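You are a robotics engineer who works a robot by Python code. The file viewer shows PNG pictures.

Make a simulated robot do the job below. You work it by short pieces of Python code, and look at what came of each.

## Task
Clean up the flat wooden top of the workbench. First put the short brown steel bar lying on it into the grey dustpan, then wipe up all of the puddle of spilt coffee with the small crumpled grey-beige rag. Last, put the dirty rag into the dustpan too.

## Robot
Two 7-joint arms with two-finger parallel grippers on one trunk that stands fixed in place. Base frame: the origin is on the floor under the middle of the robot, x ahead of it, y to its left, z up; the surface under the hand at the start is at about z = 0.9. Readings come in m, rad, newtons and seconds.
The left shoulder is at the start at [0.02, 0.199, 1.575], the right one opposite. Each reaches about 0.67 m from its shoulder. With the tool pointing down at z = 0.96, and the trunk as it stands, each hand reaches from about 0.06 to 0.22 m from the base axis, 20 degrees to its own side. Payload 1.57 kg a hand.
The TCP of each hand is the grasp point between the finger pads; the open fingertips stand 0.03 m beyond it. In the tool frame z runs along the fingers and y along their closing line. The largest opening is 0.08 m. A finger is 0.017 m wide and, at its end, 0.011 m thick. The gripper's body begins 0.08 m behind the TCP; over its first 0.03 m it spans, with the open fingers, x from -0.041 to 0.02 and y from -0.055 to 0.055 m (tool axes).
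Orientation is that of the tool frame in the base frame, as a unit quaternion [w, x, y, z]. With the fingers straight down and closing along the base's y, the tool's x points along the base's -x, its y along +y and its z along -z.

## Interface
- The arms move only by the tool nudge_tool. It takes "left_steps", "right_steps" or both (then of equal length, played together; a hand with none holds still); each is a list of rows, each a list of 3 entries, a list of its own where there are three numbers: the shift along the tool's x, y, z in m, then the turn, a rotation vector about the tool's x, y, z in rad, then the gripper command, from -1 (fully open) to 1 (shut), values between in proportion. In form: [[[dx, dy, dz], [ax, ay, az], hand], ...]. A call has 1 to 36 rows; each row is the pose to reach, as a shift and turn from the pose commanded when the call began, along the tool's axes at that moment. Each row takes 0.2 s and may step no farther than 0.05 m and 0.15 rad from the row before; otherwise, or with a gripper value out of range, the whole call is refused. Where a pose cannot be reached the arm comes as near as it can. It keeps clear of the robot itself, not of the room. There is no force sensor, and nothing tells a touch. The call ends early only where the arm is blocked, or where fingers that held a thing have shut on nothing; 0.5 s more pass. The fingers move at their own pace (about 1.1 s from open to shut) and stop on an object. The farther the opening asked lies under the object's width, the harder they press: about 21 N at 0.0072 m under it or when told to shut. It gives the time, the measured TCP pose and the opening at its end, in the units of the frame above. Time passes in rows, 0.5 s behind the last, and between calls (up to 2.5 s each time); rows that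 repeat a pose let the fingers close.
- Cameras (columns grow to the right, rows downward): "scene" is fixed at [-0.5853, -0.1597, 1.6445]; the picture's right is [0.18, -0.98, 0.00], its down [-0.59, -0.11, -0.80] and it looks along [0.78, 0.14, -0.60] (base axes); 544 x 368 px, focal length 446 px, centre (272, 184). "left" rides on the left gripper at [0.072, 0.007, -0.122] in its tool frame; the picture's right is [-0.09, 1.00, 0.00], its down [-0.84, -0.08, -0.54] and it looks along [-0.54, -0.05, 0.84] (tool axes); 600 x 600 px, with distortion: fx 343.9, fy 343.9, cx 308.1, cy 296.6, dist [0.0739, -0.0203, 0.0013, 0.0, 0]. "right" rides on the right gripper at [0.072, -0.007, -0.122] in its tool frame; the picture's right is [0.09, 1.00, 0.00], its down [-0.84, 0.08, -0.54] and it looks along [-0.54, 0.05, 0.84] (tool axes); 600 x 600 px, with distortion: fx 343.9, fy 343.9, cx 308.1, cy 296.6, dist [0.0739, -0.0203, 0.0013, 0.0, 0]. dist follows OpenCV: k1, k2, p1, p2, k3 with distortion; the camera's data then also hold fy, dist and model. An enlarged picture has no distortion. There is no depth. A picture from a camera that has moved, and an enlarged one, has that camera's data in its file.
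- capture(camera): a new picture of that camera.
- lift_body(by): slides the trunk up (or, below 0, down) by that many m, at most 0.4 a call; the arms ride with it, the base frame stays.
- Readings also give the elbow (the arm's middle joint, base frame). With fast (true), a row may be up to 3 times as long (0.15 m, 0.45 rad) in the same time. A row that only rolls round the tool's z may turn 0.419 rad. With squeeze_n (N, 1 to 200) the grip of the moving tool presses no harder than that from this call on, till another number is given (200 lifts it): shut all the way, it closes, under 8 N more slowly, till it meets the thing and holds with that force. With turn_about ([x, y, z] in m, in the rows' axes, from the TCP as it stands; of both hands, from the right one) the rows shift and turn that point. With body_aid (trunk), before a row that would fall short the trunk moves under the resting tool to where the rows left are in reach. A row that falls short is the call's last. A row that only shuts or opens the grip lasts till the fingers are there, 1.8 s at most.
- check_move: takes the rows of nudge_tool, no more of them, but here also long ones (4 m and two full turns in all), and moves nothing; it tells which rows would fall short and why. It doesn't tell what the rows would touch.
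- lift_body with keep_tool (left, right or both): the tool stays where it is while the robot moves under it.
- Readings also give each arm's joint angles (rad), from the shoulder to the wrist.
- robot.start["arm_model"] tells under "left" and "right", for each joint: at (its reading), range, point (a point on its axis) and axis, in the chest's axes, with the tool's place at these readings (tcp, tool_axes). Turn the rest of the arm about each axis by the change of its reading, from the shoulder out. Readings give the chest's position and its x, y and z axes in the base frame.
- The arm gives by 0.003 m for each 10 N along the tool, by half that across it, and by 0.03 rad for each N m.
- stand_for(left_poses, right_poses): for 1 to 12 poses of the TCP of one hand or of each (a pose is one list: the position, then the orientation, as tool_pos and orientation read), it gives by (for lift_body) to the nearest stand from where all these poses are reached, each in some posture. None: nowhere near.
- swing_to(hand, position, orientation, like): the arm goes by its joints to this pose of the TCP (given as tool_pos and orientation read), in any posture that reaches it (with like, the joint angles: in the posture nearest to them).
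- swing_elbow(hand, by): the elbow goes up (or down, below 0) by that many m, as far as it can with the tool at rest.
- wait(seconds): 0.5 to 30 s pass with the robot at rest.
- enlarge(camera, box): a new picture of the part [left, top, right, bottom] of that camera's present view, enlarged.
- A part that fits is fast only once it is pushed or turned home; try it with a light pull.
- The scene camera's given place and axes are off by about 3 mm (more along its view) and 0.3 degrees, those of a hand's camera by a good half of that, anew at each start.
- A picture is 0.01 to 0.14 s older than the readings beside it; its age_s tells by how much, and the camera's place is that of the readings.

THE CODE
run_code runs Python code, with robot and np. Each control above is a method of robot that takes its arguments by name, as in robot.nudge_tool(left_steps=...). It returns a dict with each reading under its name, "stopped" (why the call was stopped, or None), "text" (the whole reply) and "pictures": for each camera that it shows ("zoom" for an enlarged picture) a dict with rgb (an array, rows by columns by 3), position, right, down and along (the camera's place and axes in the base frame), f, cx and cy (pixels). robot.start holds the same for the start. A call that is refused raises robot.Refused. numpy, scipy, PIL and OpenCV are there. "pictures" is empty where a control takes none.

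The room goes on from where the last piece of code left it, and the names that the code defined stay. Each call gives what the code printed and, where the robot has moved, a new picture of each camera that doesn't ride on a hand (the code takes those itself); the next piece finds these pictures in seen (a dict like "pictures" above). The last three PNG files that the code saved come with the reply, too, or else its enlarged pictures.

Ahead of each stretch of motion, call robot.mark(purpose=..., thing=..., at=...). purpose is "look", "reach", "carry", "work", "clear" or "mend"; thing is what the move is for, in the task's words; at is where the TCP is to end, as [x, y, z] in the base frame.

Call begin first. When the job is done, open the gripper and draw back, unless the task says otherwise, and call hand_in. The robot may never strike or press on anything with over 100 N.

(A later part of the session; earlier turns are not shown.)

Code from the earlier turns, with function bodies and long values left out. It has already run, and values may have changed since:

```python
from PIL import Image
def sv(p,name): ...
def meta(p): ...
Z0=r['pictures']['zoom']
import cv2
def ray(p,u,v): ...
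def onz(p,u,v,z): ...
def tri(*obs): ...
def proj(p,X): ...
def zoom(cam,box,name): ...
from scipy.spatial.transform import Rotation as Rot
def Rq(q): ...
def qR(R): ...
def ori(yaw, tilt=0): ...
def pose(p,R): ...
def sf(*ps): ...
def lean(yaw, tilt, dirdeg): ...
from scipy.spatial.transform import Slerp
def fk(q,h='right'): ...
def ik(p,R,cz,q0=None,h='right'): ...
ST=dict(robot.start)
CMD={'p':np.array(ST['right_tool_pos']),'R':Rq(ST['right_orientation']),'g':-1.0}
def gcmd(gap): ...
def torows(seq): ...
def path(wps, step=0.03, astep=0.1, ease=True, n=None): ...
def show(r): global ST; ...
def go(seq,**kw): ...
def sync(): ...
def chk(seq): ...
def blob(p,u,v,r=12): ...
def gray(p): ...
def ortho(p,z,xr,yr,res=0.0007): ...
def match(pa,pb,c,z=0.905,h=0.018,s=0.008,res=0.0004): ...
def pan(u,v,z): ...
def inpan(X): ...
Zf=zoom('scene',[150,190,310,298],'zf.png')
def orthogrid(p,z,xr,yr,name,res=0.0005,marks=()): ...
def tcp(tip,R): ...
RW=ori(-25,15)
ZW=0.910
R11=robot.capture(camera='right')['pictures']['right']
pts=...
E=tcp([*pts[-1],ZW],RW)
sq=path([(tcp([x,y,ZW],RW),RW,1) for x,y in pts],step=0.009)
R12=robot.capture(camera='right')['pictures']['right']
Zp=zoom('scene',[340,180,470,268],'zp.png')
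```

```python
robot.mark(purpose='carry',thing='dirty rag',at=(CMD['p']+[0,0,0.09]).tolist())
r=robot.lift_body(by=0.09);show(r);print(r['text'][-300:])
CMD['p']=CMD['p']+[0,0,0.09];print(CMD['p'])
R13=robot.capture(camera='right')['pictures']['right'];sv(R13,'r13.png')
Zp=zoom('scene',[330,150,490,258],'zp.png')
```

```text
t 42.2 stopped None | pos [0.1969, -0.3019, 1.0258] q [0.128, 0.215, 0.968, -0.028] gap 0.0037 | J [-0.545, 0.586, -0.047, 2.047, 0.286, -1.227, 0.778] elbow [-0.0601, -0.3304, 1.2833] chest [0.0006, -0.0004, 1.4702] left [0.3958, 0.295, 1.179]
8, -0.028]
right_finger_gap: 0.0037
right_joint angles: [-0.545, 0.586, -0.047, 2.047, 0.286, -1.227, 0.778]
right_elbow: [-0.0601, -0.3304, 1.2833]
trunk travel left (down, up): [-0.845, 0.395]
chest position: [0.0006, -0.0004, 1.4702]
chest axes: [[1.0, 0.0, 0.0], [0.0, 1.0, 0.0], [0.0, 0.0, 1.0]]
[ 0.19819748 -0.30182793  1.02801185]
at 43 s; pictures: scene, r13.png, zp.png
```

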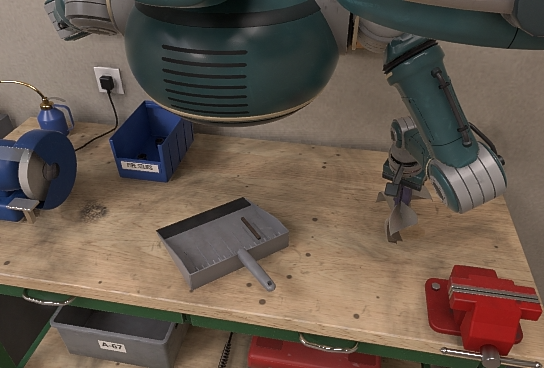

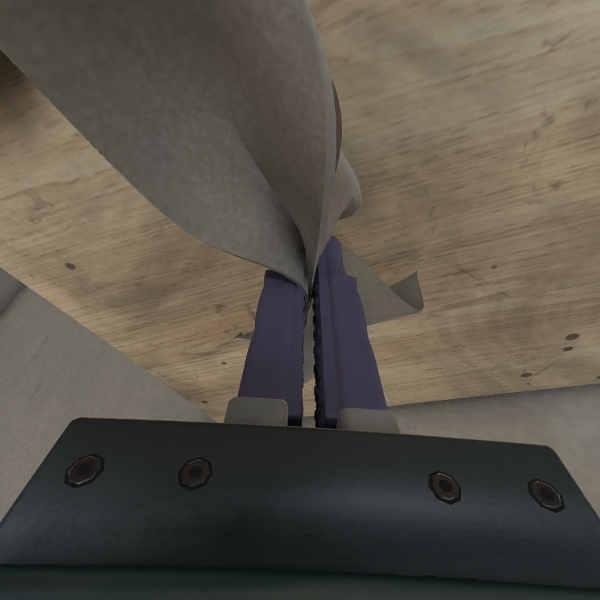

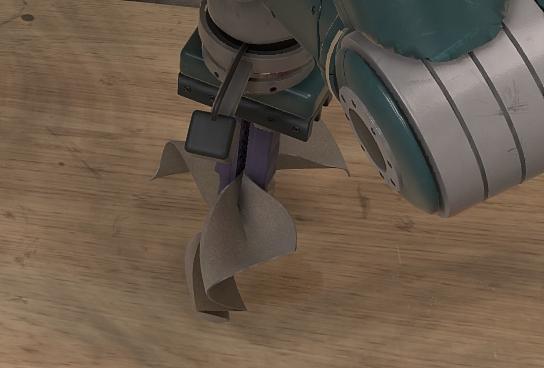

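```python
M=np.array([0.22,-0.17,1.045]);RM=ori(-25,6)
sq=path([(M,RM,1)],step=0.028);chk(sq)
robot.mark(purpose='carry',thing='dirty rag',at=pan(0.09,0.125,0.96).tolist())
go(sq)
R14=robot.capture(camera='right')['pictures']['right'];sv(R14,'r14.png')
Zp=zoom('scene',[355,190,465,264],'zp.png')
Zh=zoom('scene',[270,150,410,245],'zh.png')
```

```text
every row is in reach
t 45.4 stopped None | pos [0.2207, -0.1713, 1.0441] q [0.052, 0.216, 0.975, -0.011] gap 0.0037 | J [-0.194, 0.29, -0.375, 2.053, 0.112, -1.689, 0.89] elbow [0.0002, -0.2594, 1.2396] chest [0.0006, -0.0004, 1.4701] left [0.3972, 0.295, 1.1802]
err [ 0.0007 -0.0013 -0.0009] [ 0.    -0.002  0.   ]
at 46 s; pictures: scene, r14.png, zp.png, zh.png
```

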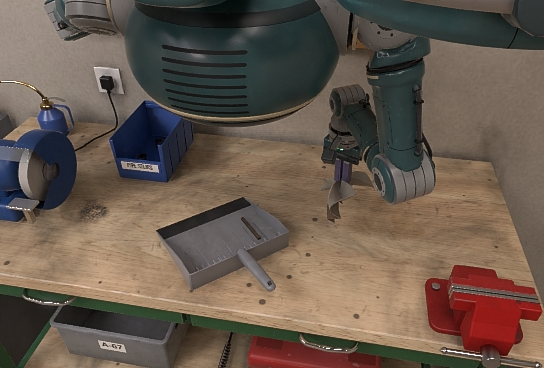

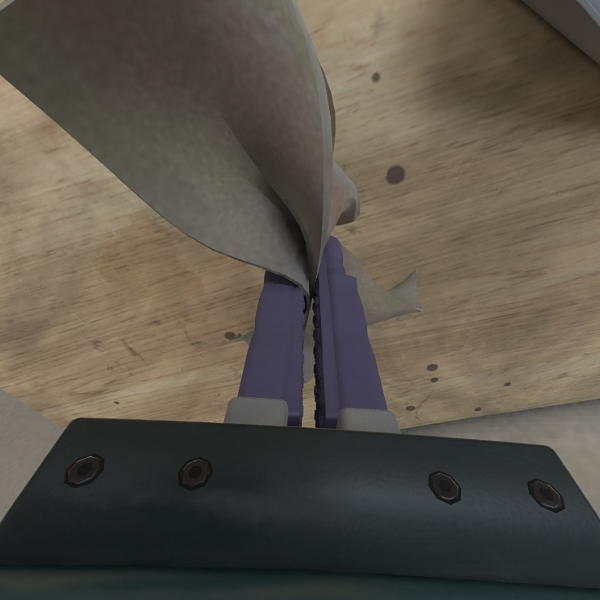

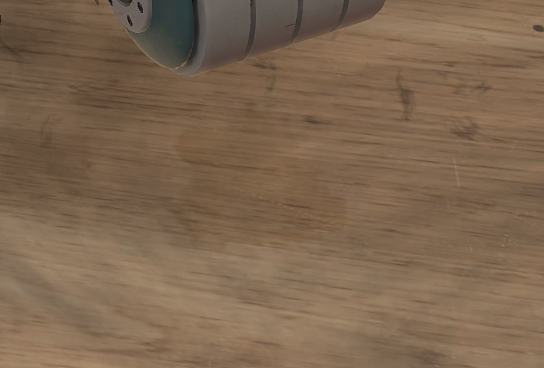

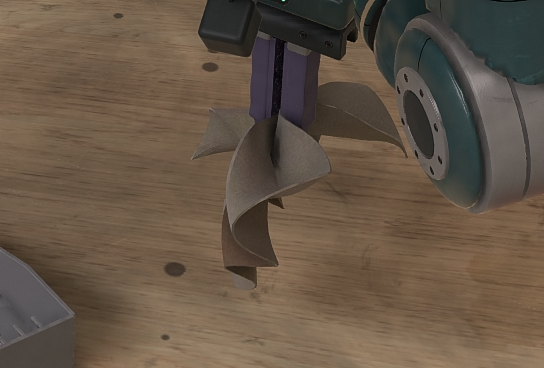

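```python
def avgzoom(cam,box,n=4):
    ps=[robot.enlarge(camera=cam,box=box)['pictures']['zoom'] for _ in range(n)]
    p=dict(ps[0]);p['rgb']=np.mean([np.asarray(q['rgb'],float) for q in ps],0);return p
def chroma(p,name,s=2.5,lo=None,hi=None):
    I=cv2.GaussianBlur(np.asarray(p['rgb'],np.float32),(0,0),s);c=I[...,2]/(I[...,0]+1e-3)
    m=np.median(c);lo=lo or m-0.09;hi=hi or m+0.05
    Image.fromarray(np.clip((c-lo)/(hi-lo)*255,0,255).astype(np.uint8)).save(name);return c
Za=avgzoom('scene',[355,190,465,264]);ca=chroma(Za,'c1.png')
Ra=avgzoom('right',[50,190,250,390]);sv(Ra,'ra.png');cr=chroma(Ra,'c2.png')
print(ca[195:215,290:320].mean(),ca[195:215,370:400].mean(),ca[170:200,220:260].mean(),ca[170:200,120:160].mean())
```

```text
0.5740256 0.6159009 0.58028376 0.609534
at 47 s; pictures: c1.png, ra.png, c2.png
```

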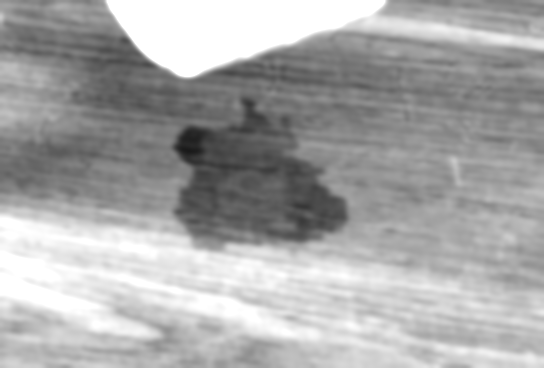

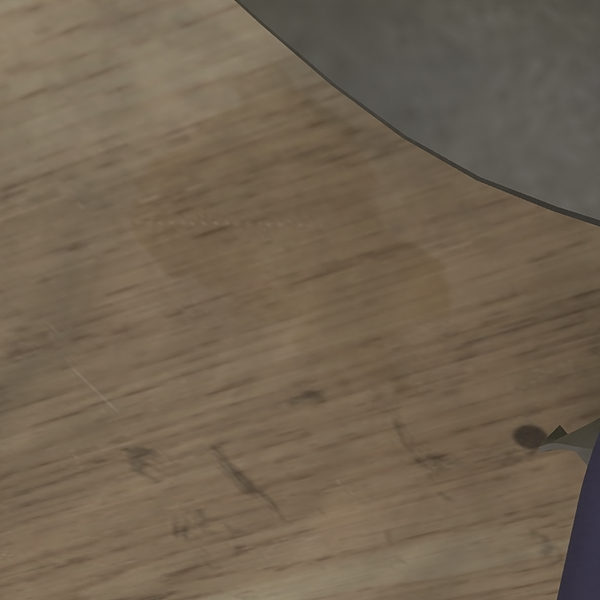

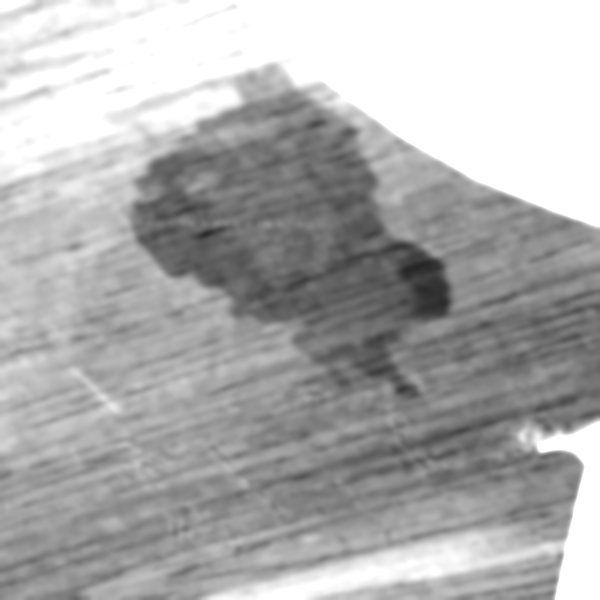

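```python
I=np.asarray(Z0['rgb'],float);print('puddle',I[195:210,215:245].mean((0,1)),'wood',I[195:210,285:305].mean((0,1)))
I=Za['rgb'];print('film',I[195:215,290:320].mean((0,1)),I[135:155,182:200].mean((0,1)),'wood',I[195:215,355:375].mean((0,1)),I[135:155,150:170].mean((0,1)))
def chromamap(p,c,name,z=0.906):
    q=dict(p);m=np.median(c);g=np.clip((c-(m-0.09))/0.14*170,0,170);q['rgb']=np.dstack([g]*3)
    orthogrid(q,z,(0.15,0.38),(-0.46,-0.23),name,res=0.0004)
chromamap(Za,ca,'o1.png')
```

```text
puddle [63.40666667 28.31777778  4.77555556] wood [129.44       103.53333333  80.35      ]
film [120.76916667  93.74083333  69.34708333] [121.80277778  93.56041667  67.10833333] wood [133.813125 106.580625  82.47375 ] [125.820625  98.86      75.645625]
at 47 s; pictures: o1.png
```

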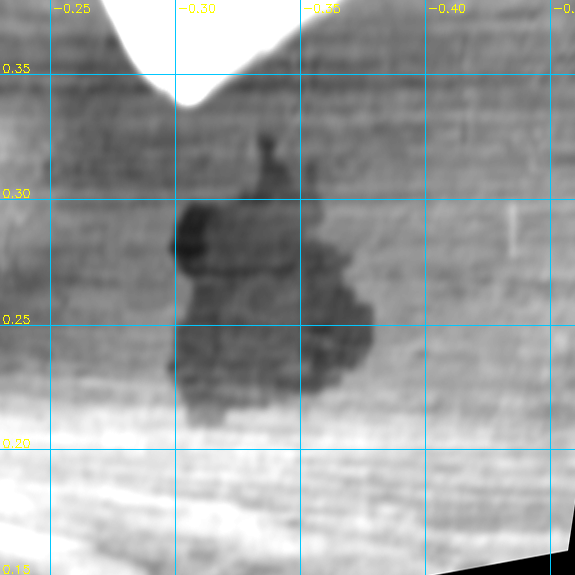

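```python
ZW=0.9085
def W(x,y,z=None): return (tcp([x,y,ZW if z is None else z],RW),RW,1)
c0=dict(CMD)
a=W(0.315,-0.372,0.925)
sq1=path([W(0.30,-0.32,0.985),a],step=0.032)
CMD.update(p=a[0],R=a[1])
sq2=path([W(0.30,-0.376),W(0.215,-0.378),W(0.203,-0.368),W(0.215,-0.359),W(0.315,-0.359),W(0.33,-0.35)],step=0.012)
CMD.update(c0);sq=sq1+sq2;print(len(sq))
t=robot.check_move(right_steps=torows(sq))['text'];print(t);assert t.startswith('every')
robot.mark(purpose='work',thing='puddle of spilt coffee',at=sq[-1][0].tolist())
r=go(sq);assert not r['stopped']
sq=path([W(0.318,-0.341),W(0.21,-0.341),W(0.197,-0.332),W(0.21,-0.323),W(0.305,-0.323),W(0.317,-0.314),W(0.305,-0.305),W(0.195,-0.305)],step=0.0125)
t=robot.check_move(right_steps=torows(sq))['text'];print(t,len(sq));assert t.startswith('every')
robot.mark(purpose='work',thing='puddle of spilt coffee',at=sq[-1][0].tolist())
r=go(sq)
R15=robot.capture(camera='right')['pictures']['right'];sv(R15,'r15.png')
chroma(R15,'c2.png',s=1.5,lo=0.55,hi=0.72)
```

```text
34
every row is in reach
t 53.6 stopped None | pos [0.3225, -0.3481, 0.9364] q [0.131, 0.214, 0.968, -0.03] gap 0.0037 | J [0.192, 0.403, -0.166, 0.932, 0.363, -0.864, 0.374] elbow [0.0894, -0.2884, 1.2543] chest [0.0007, -0.0007, 1.4701] left [0.3974, 0.2946, 1.1801]
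err [-0.0007 -0.0013 -0.0001] [-0.005 -0.006  0.001]
every row is in reach 34
t 61.0 stopped None | pos [0.1882, -0.3039, 0.9368] q [0.131, 0.214, 0.968, -0.029] gap 0.0037 | J [-0.438, 0.408, -0.099, 1.59, 0.182, -0.89, 0.642] elbow [-0.0528, -0.2931, 1.2613] chest [0.0007, -0.0005, 1.4703] left [0.3974, 0.2949, 1.1795]
err [ 0.     -0.0021  0.0003] [-0.003 -0.007  0.001]
at 61 s; pictures: scene, r15.png, c2.png
```

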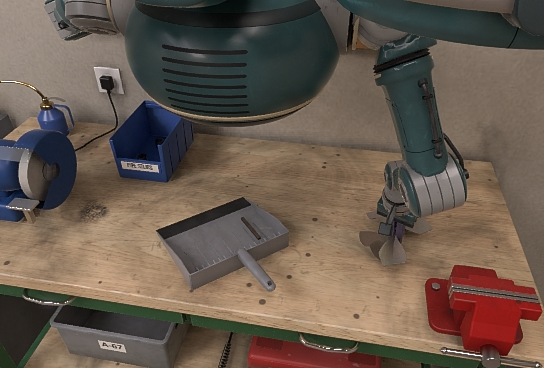

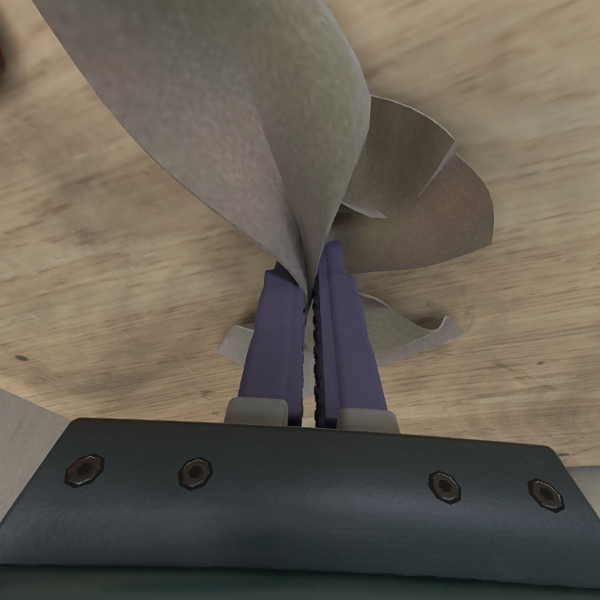

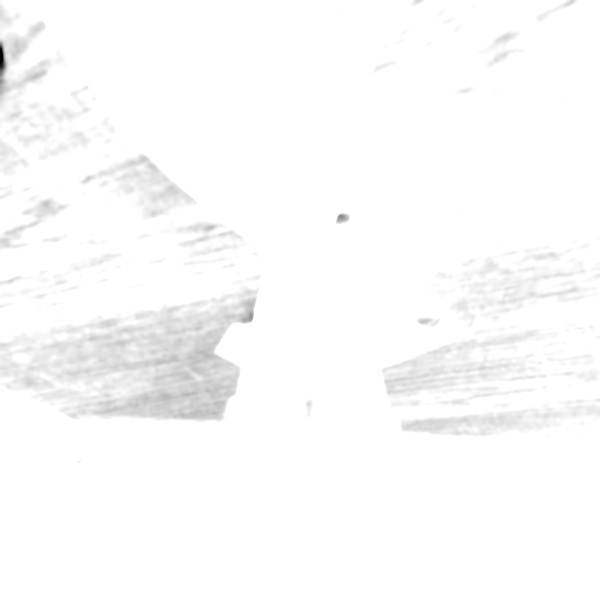

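```python
M=np.array([0.22,-0.17,1.05])
sq=path([(CMD['p']+[0.003,0.012,0.05],RW,1),([0.205,-0.24,1.04],ori(-25,10),1),(M,RM,1)],step=0.028);chk(sq)
robot.mark(purpose='carry',thing='dirty rag',at=pan(0.09,0.125,0.96).tolist())
go(sq)
R16=robot.capture(camera='right')['pictures']['right'];sv(R16,'r16.png')
Za2=avgzoom('scene',[355,190,465,264]);ca2=chroma(Za2,'c1.png')
print(ca2[195:215,290:320].mean(),ca2[195:215,370:400].mean(),ca2[170:200,220:260].mean(),ca2[170:200,120:160].mean())
Zh=zoom('scene',[270,150,410,245],'zh.png')
```

```text
every row is in reach
t 63.4 stopped None | pos [0.2178, -0.1701, 1.0484] q [0.053, 0.216, 0.975, -0.012] gap 0.0037 | J [-0.215, 0.236, -0.337, 2.07, 0.068, -1.712, 0.836] elbow [-0.0085, -0.2457, 1.2353] chest [0.0006, -0.0004, 1.4699] left [0.3972, 0.2951, 1.1795]
err [-0.0022 -0.0001 -0.0016] [-0.002 -0.003  0.   ]
0.609873 0.6166489 0.60971725 0.61125326
at 65 s; pictures: scene, r16.png, c1.png, zh.png
```

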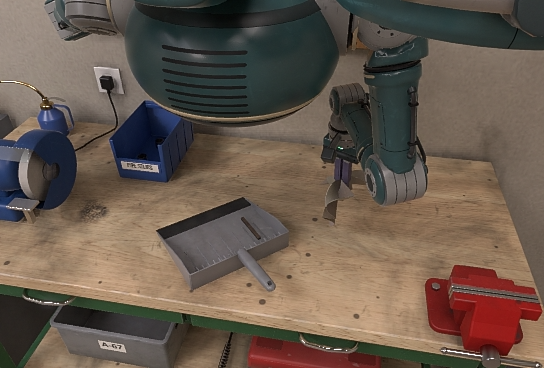

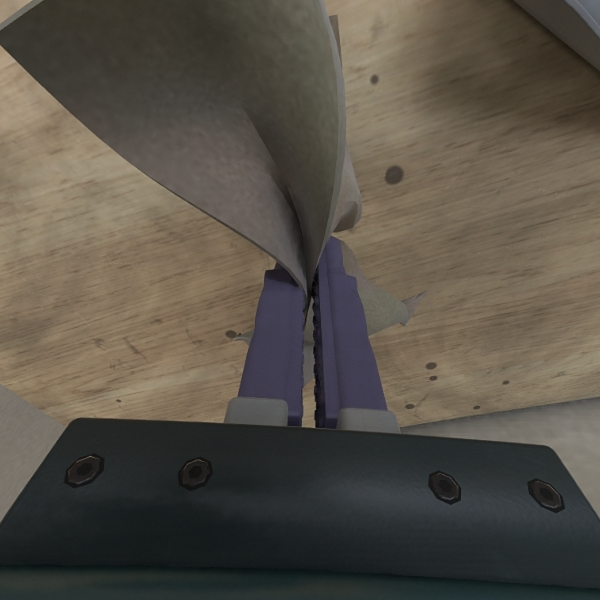

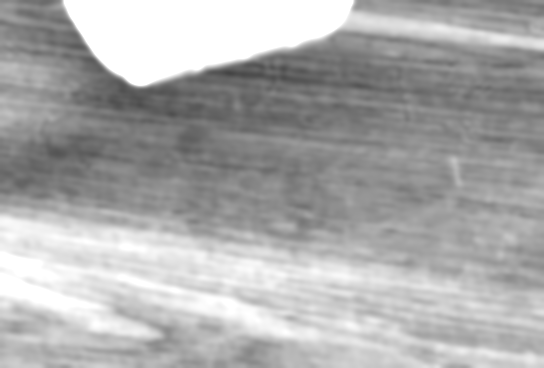

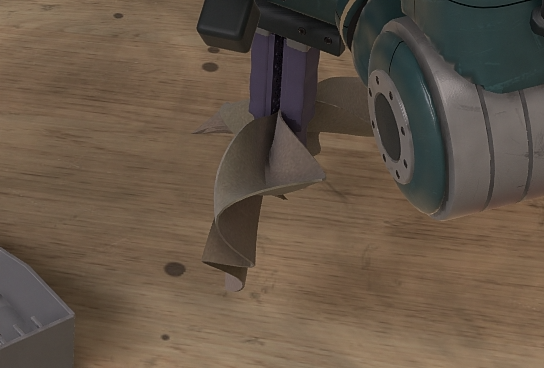

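```python
Rt=Rq(ST['right_orientation']);pt=np.array(ST['right_tool_pos'])
RP={}
for n,o in dict(c1=((R16,0,47),(Zh,325,179)),c2=((R16,427,291),(Zh,192,133)),c3=((R14,238,339),(Zh,407,158)),low=((R16,338,16),(Zh,203,262)),low2=((R16,358,225),(Zh,285,198)),low3=((R16,345,140),(Zh,226,290)),far=((R16,308,385),(Zh,350,77))).items():
    X,e=tri(*o);RP[n]=X-pt;print(n,X,e,(X-pt).round(3))
for x in(0.14,0.16,0.18,0.2):
    o,d=ray(Zh,235,291);print(o+d*(x-o[0])/d[0])
print('pan now',onz(Zf,471,192,0.906),onz(Zf,143,341,0.906),onz(Zf,19,138,0.906),onz(Zf,317,24,0.906))
```

```text
c1 [ 0.1261 -0.1933  1.0862] [0.0015, 0.0015] [-0.092 -0.023  0.038]
c2 [ 0.2991 -0.1149  0.9774] [0.0012, 0.0012] [ 0.081  0.055 -0.071]
c3 [ 0.2937 -0.251   0.9806] [0.0007, 0.0007] [ 0.076 -0.081 -0.068]
low [ 0.143  -0.1335  1.0064] [0.0021, 0.0021] [-0.075  0.037 -0.042]
low2 [ 0.2328 -0.1613  0.9854] [0.0166, 0.0166] [ 0.015  0.009 -0.063]
low3 [ 0.2014 -0.1444  0.9348] [0.0046, 0.0046] [-0.016  0.026 -0.114]
far [ 0.3349 -0.2109  1.0067] [0.0011, 0.0011] [ 0.117 -0.041 -0.042]
[ 0.14       -0.15482757  0.99036486]
[ 0.16       -0.15469321  0.97232722]
[ 0.18       -0.15455886  0.95428958]
[ 0.2        -0.1544245   0.93625193]
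pan now [ 0.14342983 -0.06450696  0.906     ] [-0.01914065  0.11394101  0.906     ] [0.13828975 0.25851105 0.906     ] [0.30178372 0.08067422 0.906     ]
at 65 s; pictures: none, as the robot has not moved
```

```python
def panpath(RP_,uf,vf,zf):
    Rm=Slerp([0,1],Rot.concatenate([RM,RP_]))
    return path([(pan(0.15,0.0,1.062),Rm(0.45),1),(tcp(pan(0.135,vf-0.015,1.025),RP_),Rm(0.95),1),(tcp(pan(uf+0.012,vf,0.975),RP_),RP_,1),(tcp(pan(uf,vf,zf),RP_),RP_,1)],step=0.028)
for tl,dr in[(5,100),(8,100),(12,100),(16,100)]:
    R_=lean(-40,tl,dr);sq=panpath(R_,0.085,0.135,0.925);print(tl,len(sq),ik(sq[-1][0],R_,1.47));chk(sq)
```

```text
5 18 (array([-0.09, -0.31, -0.93,  1.09, -0.21, -1.23,  1.69]), np.float64(0.0001), array([ 0.015, -0.106,  1.248]))
every row is in reach
8 18 (array([-0.12, -0.28, -0.89,  1.15, -0.18, -1.2 ,  1.63]), np.float64(0.0001), array([ 0.009, -0.114,  1.245]))
every row is in reach
12 18 (array([-0.16, -0.24, -0.83,  1.21, -0.12, -1.16,  1.55]), np.float64(0.0001), array([ 1.000e-03, -1.230e-01,  1.242e+00]))
every row is in reach
16 18 (array([-0.19, -0.21, -0.78,  1.26, -0.05, -1.12,  1.46]), np.float64(0.0001), array([-0.005, -0.131,  1.24 ]))
every row is in reach
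at 65 s; pictures: scene
```

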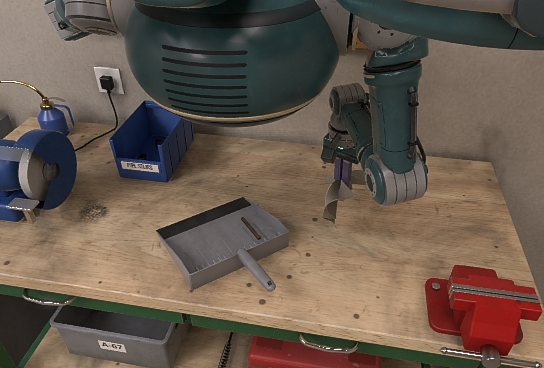

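```python
RD=lean(-40,6,100);Rm=Slerp([0,1],Rot.concatenate([RM,RD]))
sq=path([(pan(0.15,0.0,1.062),Rm(0.45),1),(tcp(pan(0.135,0.12,1.025),RD),Rm(0.95),1),(tcp(pan(0.10,0.135,0.98),RD),RD,1)],step=0.028)
t=robot.check_move(right_steps=torows(sq))['text'];print(t,len(sq));assert t.startswith('every')
robot.mark(purpose='carry',thing='dirty rag',at=tcp(pan(0.085,0.135,0.925),RD).tolist())
go(sq)
R17=robot.capture(camera='right')['pictures']['right'];sv(R17,'r17.png')
Zh=zoom('scene',[135,170,315,292],'zh.png')
```

```text
every row is in reach 16
t 70.2 stopped None | pos [0.1224, 0.0981, 1.0046] q [-0.027, 0.342, 0.938, 0.045] gap 0.0037 | J [0.237, -0.152, -1.388, 1.351, 0.244, -1.447, 2.075] elbow [0.0782, -0.1344, 1.2457] chest [0.0006, -0.0004, 1.4699] left [0.3971, 0.2951, 1.1794]
err [-0.0031 -0.002  -0.0042] [-0.     0.002 -0.001]
at 71 s; pictures: scene, r17.png, zh.png
```

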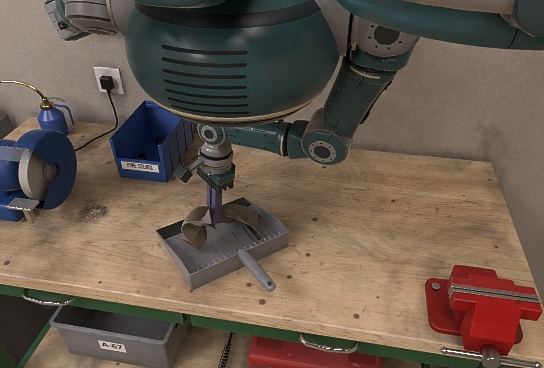

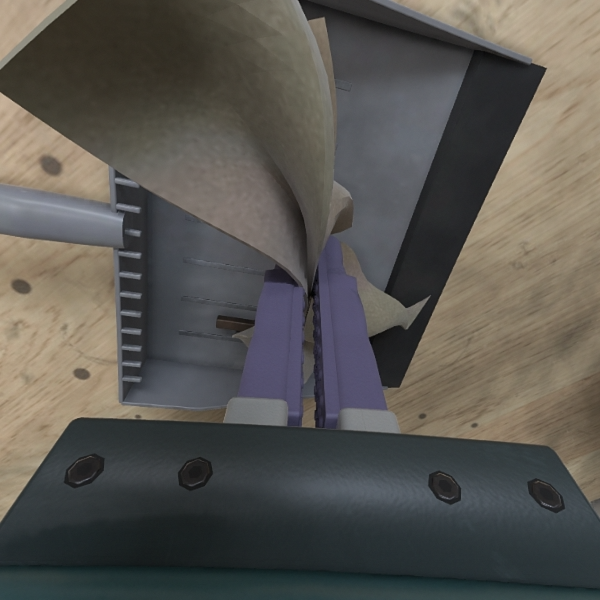

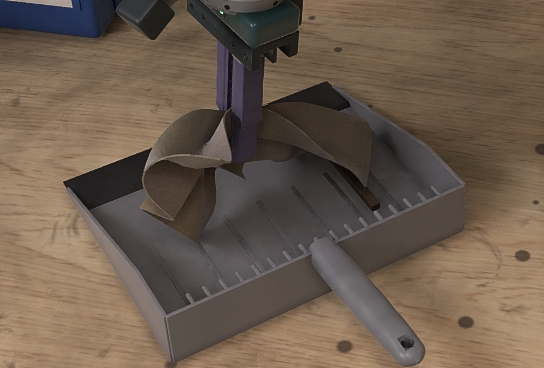

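```python
print(inpan(tri((R17,233,335),(Zh,367,186))[0]),inpan(tri((R17,324,17),(Zh,140,207))[0]))
E=tcp(pan(0.08,0.135,0.925),RD)
sq=path([(tcp(pan(0.086,0.135,0.955),RD),RD,1),(E,RD,1)],step=0.016)
t=robot.check_move(right_steps=torows(sq))['text'];print(t,len(sq));assert t.startswith('every')
robot.mark(purpose='carry',thing='dirty rag',at=E.tolist())
go(sq)
R18=robot.capture(camera='right')['pictures']['right'];sv(R18,'r18.png')
Zh=zoom('scene',[135,170,315,292],'zh.png')
```

```text
[0.066 0.046 0.923] [0.083 0.222 0.978]
every row is in reach 6
t 74.3 stopped None | pos [0.1094, 0.085, 0.9533] q [-0.026, 0.342, 0.938, 0.046] gap 0.0037 | J [0.202, -0.15, -1.431, 1.131, 0.225, -1.213, 2.068] elbow [0.0698, -0.136, 1.2414] chest [0.0006, -0.0003, 1.4703] left [0.3972, 0.2951, 1.1794]
err [-0.0013 -0.0016 -0.0005] [ 0.001 -0.001 -0.001]
at 75 s; pictures: scene, r18.png, zh.png
```

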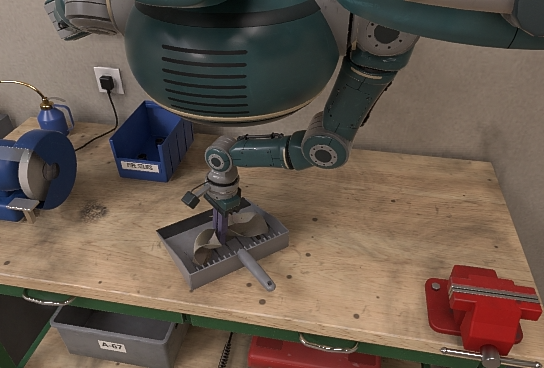

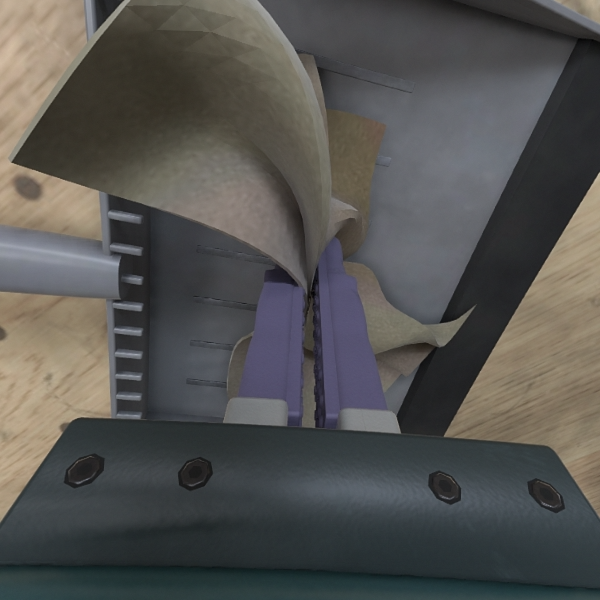

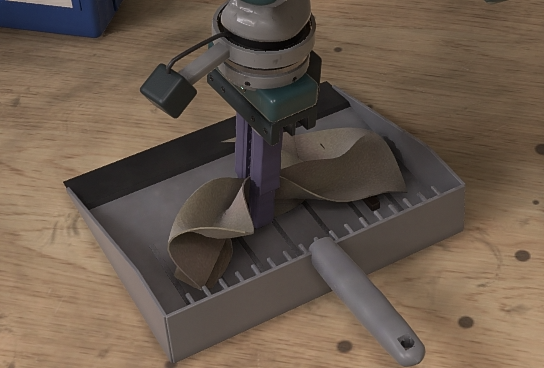

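```python
g=gcmd(0.065)
c0=dict(CMD);CMD['g']=g
U=tcp(pan(0.12,0.125,1.02),RD)
sq2=path([(tcp(pan(0.083,0.132,0.975),RD),RD,g),(U,RD,-1)],step=0.02)
CMD.update(c0);sq=[(E,RD,g)]+sq2
t=robot.check_move(right_steps=torows(sq))['text'];print(t,len(sq));assert t.startswith('every')
robot.mark(purpose='clear',thing='dirty rag',at=U.tolist())
go(sq)
R19=robot.capture(camera='right')['pictures']['right'];sv(R19,'r19.png')
Zh=zoom('scene',[135,170,315,292],'zh.png')
```

```text
every row is in reach 9
t 79.1 stopped None | pos [0.1452, 0.1041, 1.0478] q [-0.025, 0.34, 0.939, 0.047] gap 0.0785 | J [0.316, -0.166, -1.339, 1.477, 0.307, -1.607, 2.07] elbow [0.0956, -0.1335, 1.2489] chest [0.0006, -0.0004, 1.47] left [0.3972, 0.2951, 1.1795]
err [-0.0018 -0.0022 -0.001 ] [ 0.002 -0.004  0.003]
at 79 s; pictures: scene, r19.png, zh.png
```

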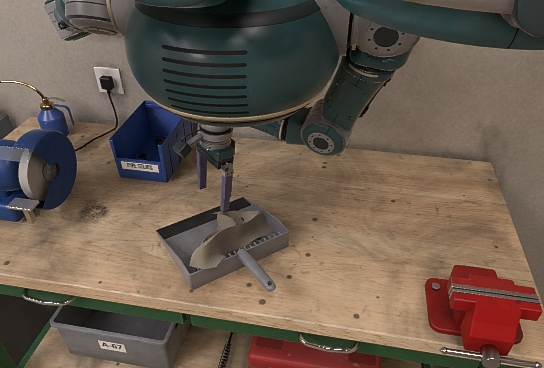

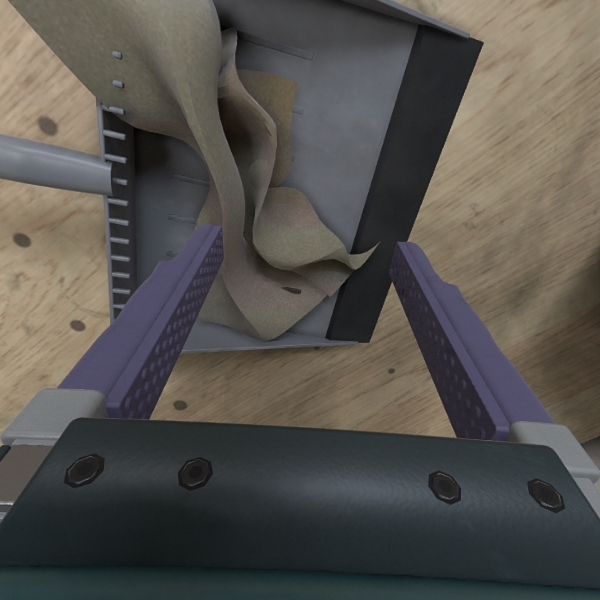

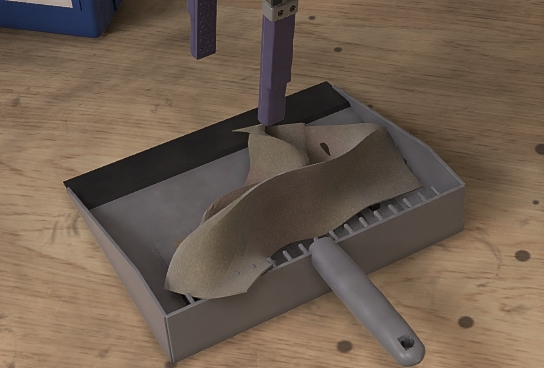

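```python
print('rim cross',inpan(tri((R19,97,98),(Zh,272,264))[0]),tri((R19,97,98),(Zh,272,264))[1])
for z in(0.955,0.965,0.975,0.985):
    print(z,[inpan(onz(Zh,*q,z)) for q in[(246,292),(200,298),(165,288),(272,264)]],inpan(onz(R19,8,0,z)),inpan(onz(R19,215,0,z)),inpan(onz(R19,97,98,z)))
Zi=zoom('scene',[175,205,290,283],'zi.png')
Ri=zoom('right',[0,0,300,300],'ri.png')
```

```text
rim cross [0.003 0.161 0.957] [0.002, 0.002]
0.955 [array([-0.01 ,  0.185,  0.955]), array([0.002, 0.214, 0.955]), array([0.023, 0.231, 0.955]), array([0.004, 0.158, 0.955])] [-0.032  0.193  0.955] [0.057 0.217 0.955] [0.002 0.163 0.955]
0.965 [array([-0.018,  0.189,  0.965]), array([-0.007,  0.217,  0.965]), array([0.014, 0.233, 0.965]), array([-0.005,  0.162,  0.965])] [-0.026  0.193  0.965] [0.059 0.215 0.965] [0.006 0.164 0.965]
0.975 [array([-0.027,  0.192,  0.975]), array([-0.015,  0.22 ,  0.975]), array([0.005, 0.236, 0.975]), array([-0.013,  0.166,  0.975])] [-0.021  0.192  0.975] [0.06  0.213 0.975] [0.011 0.165 0.975]
0.985 [array([-0.035,  0.196,  0.985]), array([-0.024,  0.223,  0.985]), array([-0.004,  0.239,  0.985]), array([-0.022,  0.17 ,  0.985])] [-0.015  0.192  0.985] [0.062 0.212 0.985] [0.015 0.165 0.985]
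at 79 s; pictures: zi.png, ri.png
```

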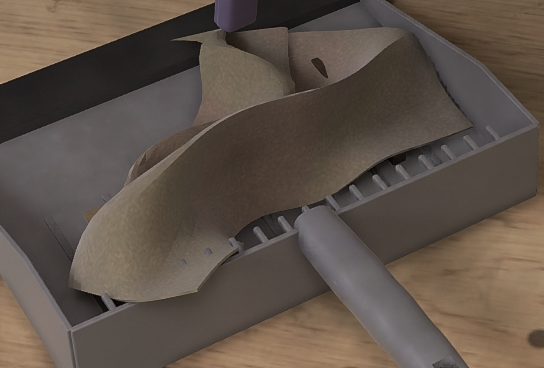

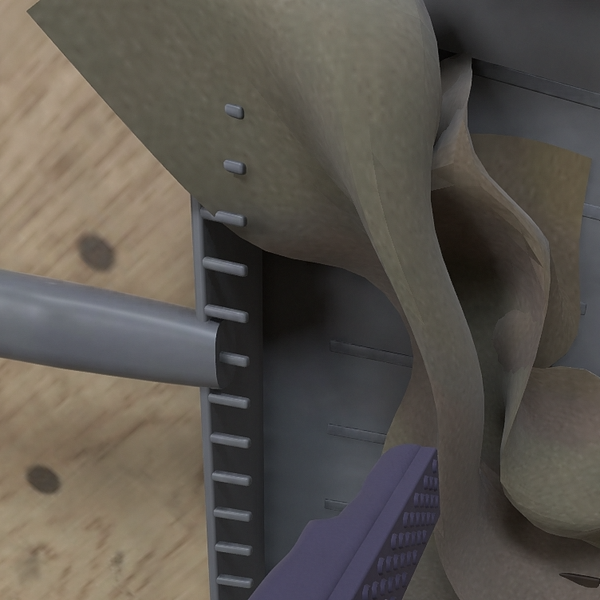

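```python
def dens(pl,n=30):
    pl=np.array(pl,float);return np.concatenate([np.linspace(a,b,n,endpoint=False) for a,b in zip(pl,pl[1:])])
ridge=dens([(70,285),(76,245),(100,205),(135,180),(170,153),(230,115),(330,85),(405,35)])
for q in[(215,5),(221,50),(218,100),(226,140),(243,190),(245,235)]:
    best=min((tri((R19,*q),(Zi,*s)) for s in ridge),key=lambda x:x[1][0]);print('ridge',q,inpan(best[0]),best[1][0])
low=dens([(237,235),(262,215),(320,200),(380,162),(470,127)])
for q in[(135,126),(185,141),(208,175),(218,215)]:
    best=min((tri((R19,*q),(Zi,*s)) for s in low),key=lambda x:x[1][0]);print('low edge',q,inpan(best[0]),best[1][0])
print('c2',inpan(tri((R19,379,242),(Zi,170,40))[0]),'bar end',inpan(tri((R19,299,291),(Zi,314,60))[0]),'far',inpan(tri((R19,268,340),(Zi,405,30))[0]))
```

```text
ridge (215, 5) [0.054 0.218 0.932] 0.0
ridge (221, 50) [0.061 0.199 0.954] 0.0001
ridge (218, 100) [0.063 0.177 0.961] 0.0001
ridge (226, 140) [0.069 0.159 0.961] 0.0002
ridge (243, 190) [0.08  0.133 0.954] 0.0
ridge (245, 235) [0.085 0.104 0.95 ] 0.0002
low edge (135, 126) [0.017 0.153 0.948] 0.0007
low edge (185, 141) [0.039 0.146 0.924] 0.003
low edge (208, 175) [0.053 0.129 0.911] 0.0
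low edge (218, 215) [0.061 0.098 0.9  ] 0.0002
c2 [0.188 0.106 0.917] bar end [0.135 0.05  0.916] far [0.117 0.005 0.929]
at 79 s; pictures: none, as the robot has not moved
```

```python
for tl in (8,12,16):
    RT=lean(-42,tl,125);g=gcmd(0.036)
    sq=path([(tcp(pan(0.066,0.172,0.98),RT),RT,g),(tcp(pan(0.061,0.18,0.93),RT),RT,g)],step=0.022)
    print(tl,len(sq));chk(sq+[(tcp(pan(0.10,0.172,0.928),RT),RT,g)])
```

```text
8 8
right hand would fall short: row 9 (row 9: the arm would meet the robot's body; short by 0.036 m and 0.0 rad; no clear posture reaches the last pose from here; it does with the tool turned by [0.262, 0.017, -0.017] rad about the base axes; with body_aid the robot looks for a place from which the rows are in reach)
12 8
right hand would fall short: row 9 (row 9: the arm would meet the robot's body; short by 0.019 m and 0.0 rad; the last pose is in reach with the trunk moved by -0.05 m; with body_aid the robot looks for a place from which the rows are in reach)
16 8
every row is in reach
at 79 s; pictures: scene
```

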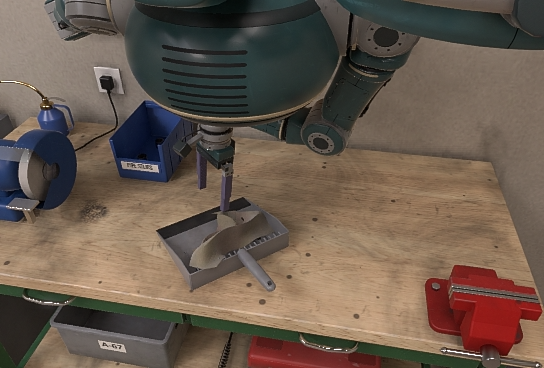

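```python
RT=lean(-42,18,125);g=gcmd(0.036)
A=tcp(pan(0.062,0.18,0.931),RT);B=tcp(pan(0.10,0.168,0.931),RT)
sq=path([(tcp(pan(0.066,0.165,0.982),RT),RT,g),(A,RT,g)],step=0.022)
sq=[(p,R,g) for p,R,_ in sq]+[(A,RT,g),(A,RT,1.0)]+[(A+(B-A)*s,RT,1.0) for s in(0.15,0.4,0.68,0.9,1.0)]
ret=[(tcp(pan(0.10,0.15,0.99),RT),RT,1.0),(tcp(pan(0.14,0.08,1.03),RT),RT,1.0)]
t=robot.check_move(right_steps=torows(sq+ret))['text'];print(t,len(sq));assert t.startswith('every')
robot.mark(purpose='mend',thing='dirty rag',at=B.tolist())
r=go(sq)
R20=robot.capture(camera='right')['pictures']['right'];sv(R20,'r20.png')
Zh=zoom('scene',[135,170,315,292],'zh.png')
```

```text
every row is in reach 15
t 83.4 stopped None | pos [0.106, 0.1208, 0.9564] q [-0.129, 0.354, 0.922, 0.089] gap 0.0027 | J [0.218, -0.211, -1.304, 0.997, 0.445, -1.084, 1.878] elbow [0.0763, -0.1245, 1.2481] chest [0.0006, -0.0004, 1.4701] left [0.3971, 0.2951, 1.1794]
err [-0.0018  0.0007 -0.0022] [ 0.002 -0.002 -0.001]
at 83 s; pictures: scene, r20.png, zh.png
```

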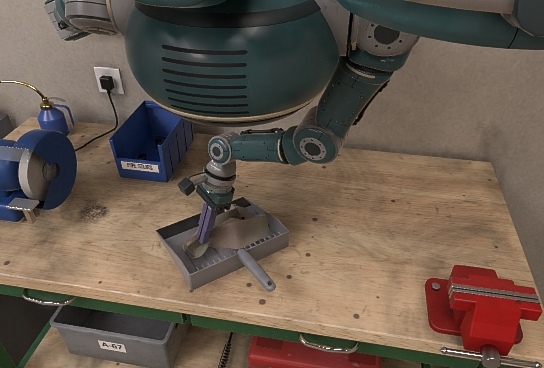

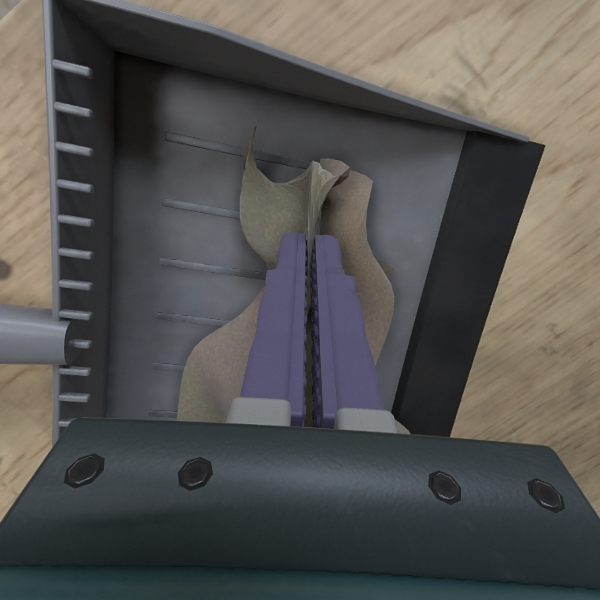

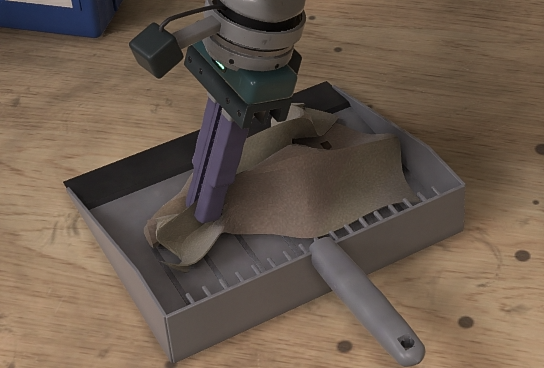

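```python
g=gcmd(0.035)
c0=dict(CMD);CMD['g']=g
F=np.array([0.25,-0.16,1.11])
sq2=path([(tcp(pan(0.10,0.15,0.985),RT),RT,g),(tcp(pan(0.135,0.09,1.03),RD),lean(-40,10,120),gcmd(0.06)),(F,ori(-15),-1)],step=0.03)
CMD.update(c0);sq=[(B,RT,g)]+sq2
t=robot.check_move(right_steps=torows(sq))['text'];print(t,len(sq));assert t.startswith('every')
robot.mark(purpose='clear',thing='dirty rag',at=F.tolist())
go(sq)
R21=robot.capture(camera='right')['pictures']['right'];sv(R21,'r21.png')
Zh=zoom('scene',[150,190,310,298],'zh.png')
Za3=avgzoom('scene',[280,160,500,309]);c=chroma(Za3,'c1.png',s=1.8)
```

```text
every row is in reach 17
t 87.6 stopped None | pos [0.2497, -0.1575, 1.1092] q [0.001, 0.129, 0.992, 0.002] gap 0.0781 | J [0.529, 0.749, -1.018, 2.087, 0.836, -1.677, 1.34] elbow [0.129, -0.3443, 1.3132] chest [0.0006, -0.0004, 1.4705] left [0.3972, 0.295, 1.1794]
err [-0.0003  0.0025 -0.0008] [ 0.004 -0.003  0.003]
at 88 s; pictures: scene, r21.png, zh.png, c1.png
```

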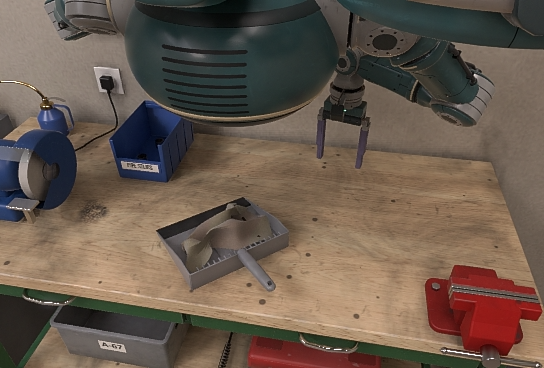

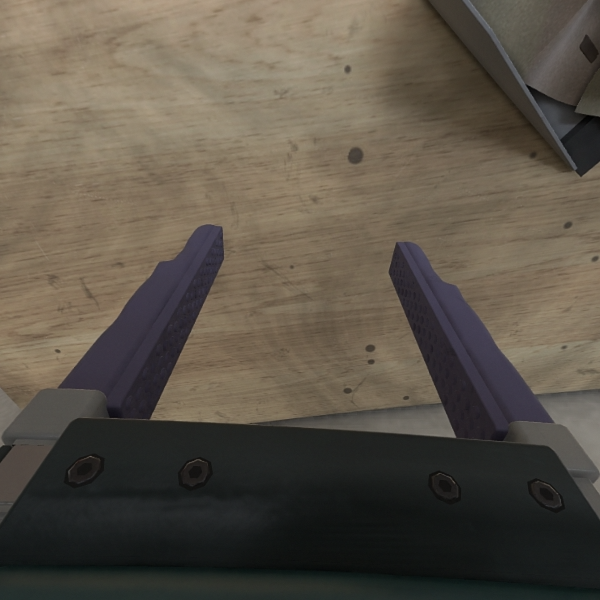

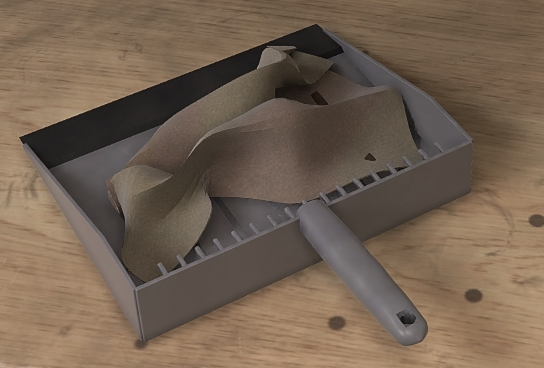

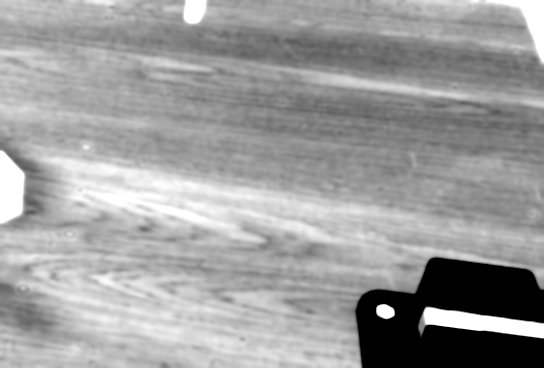

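Request:
hand_in()

```text
Handed in.
```

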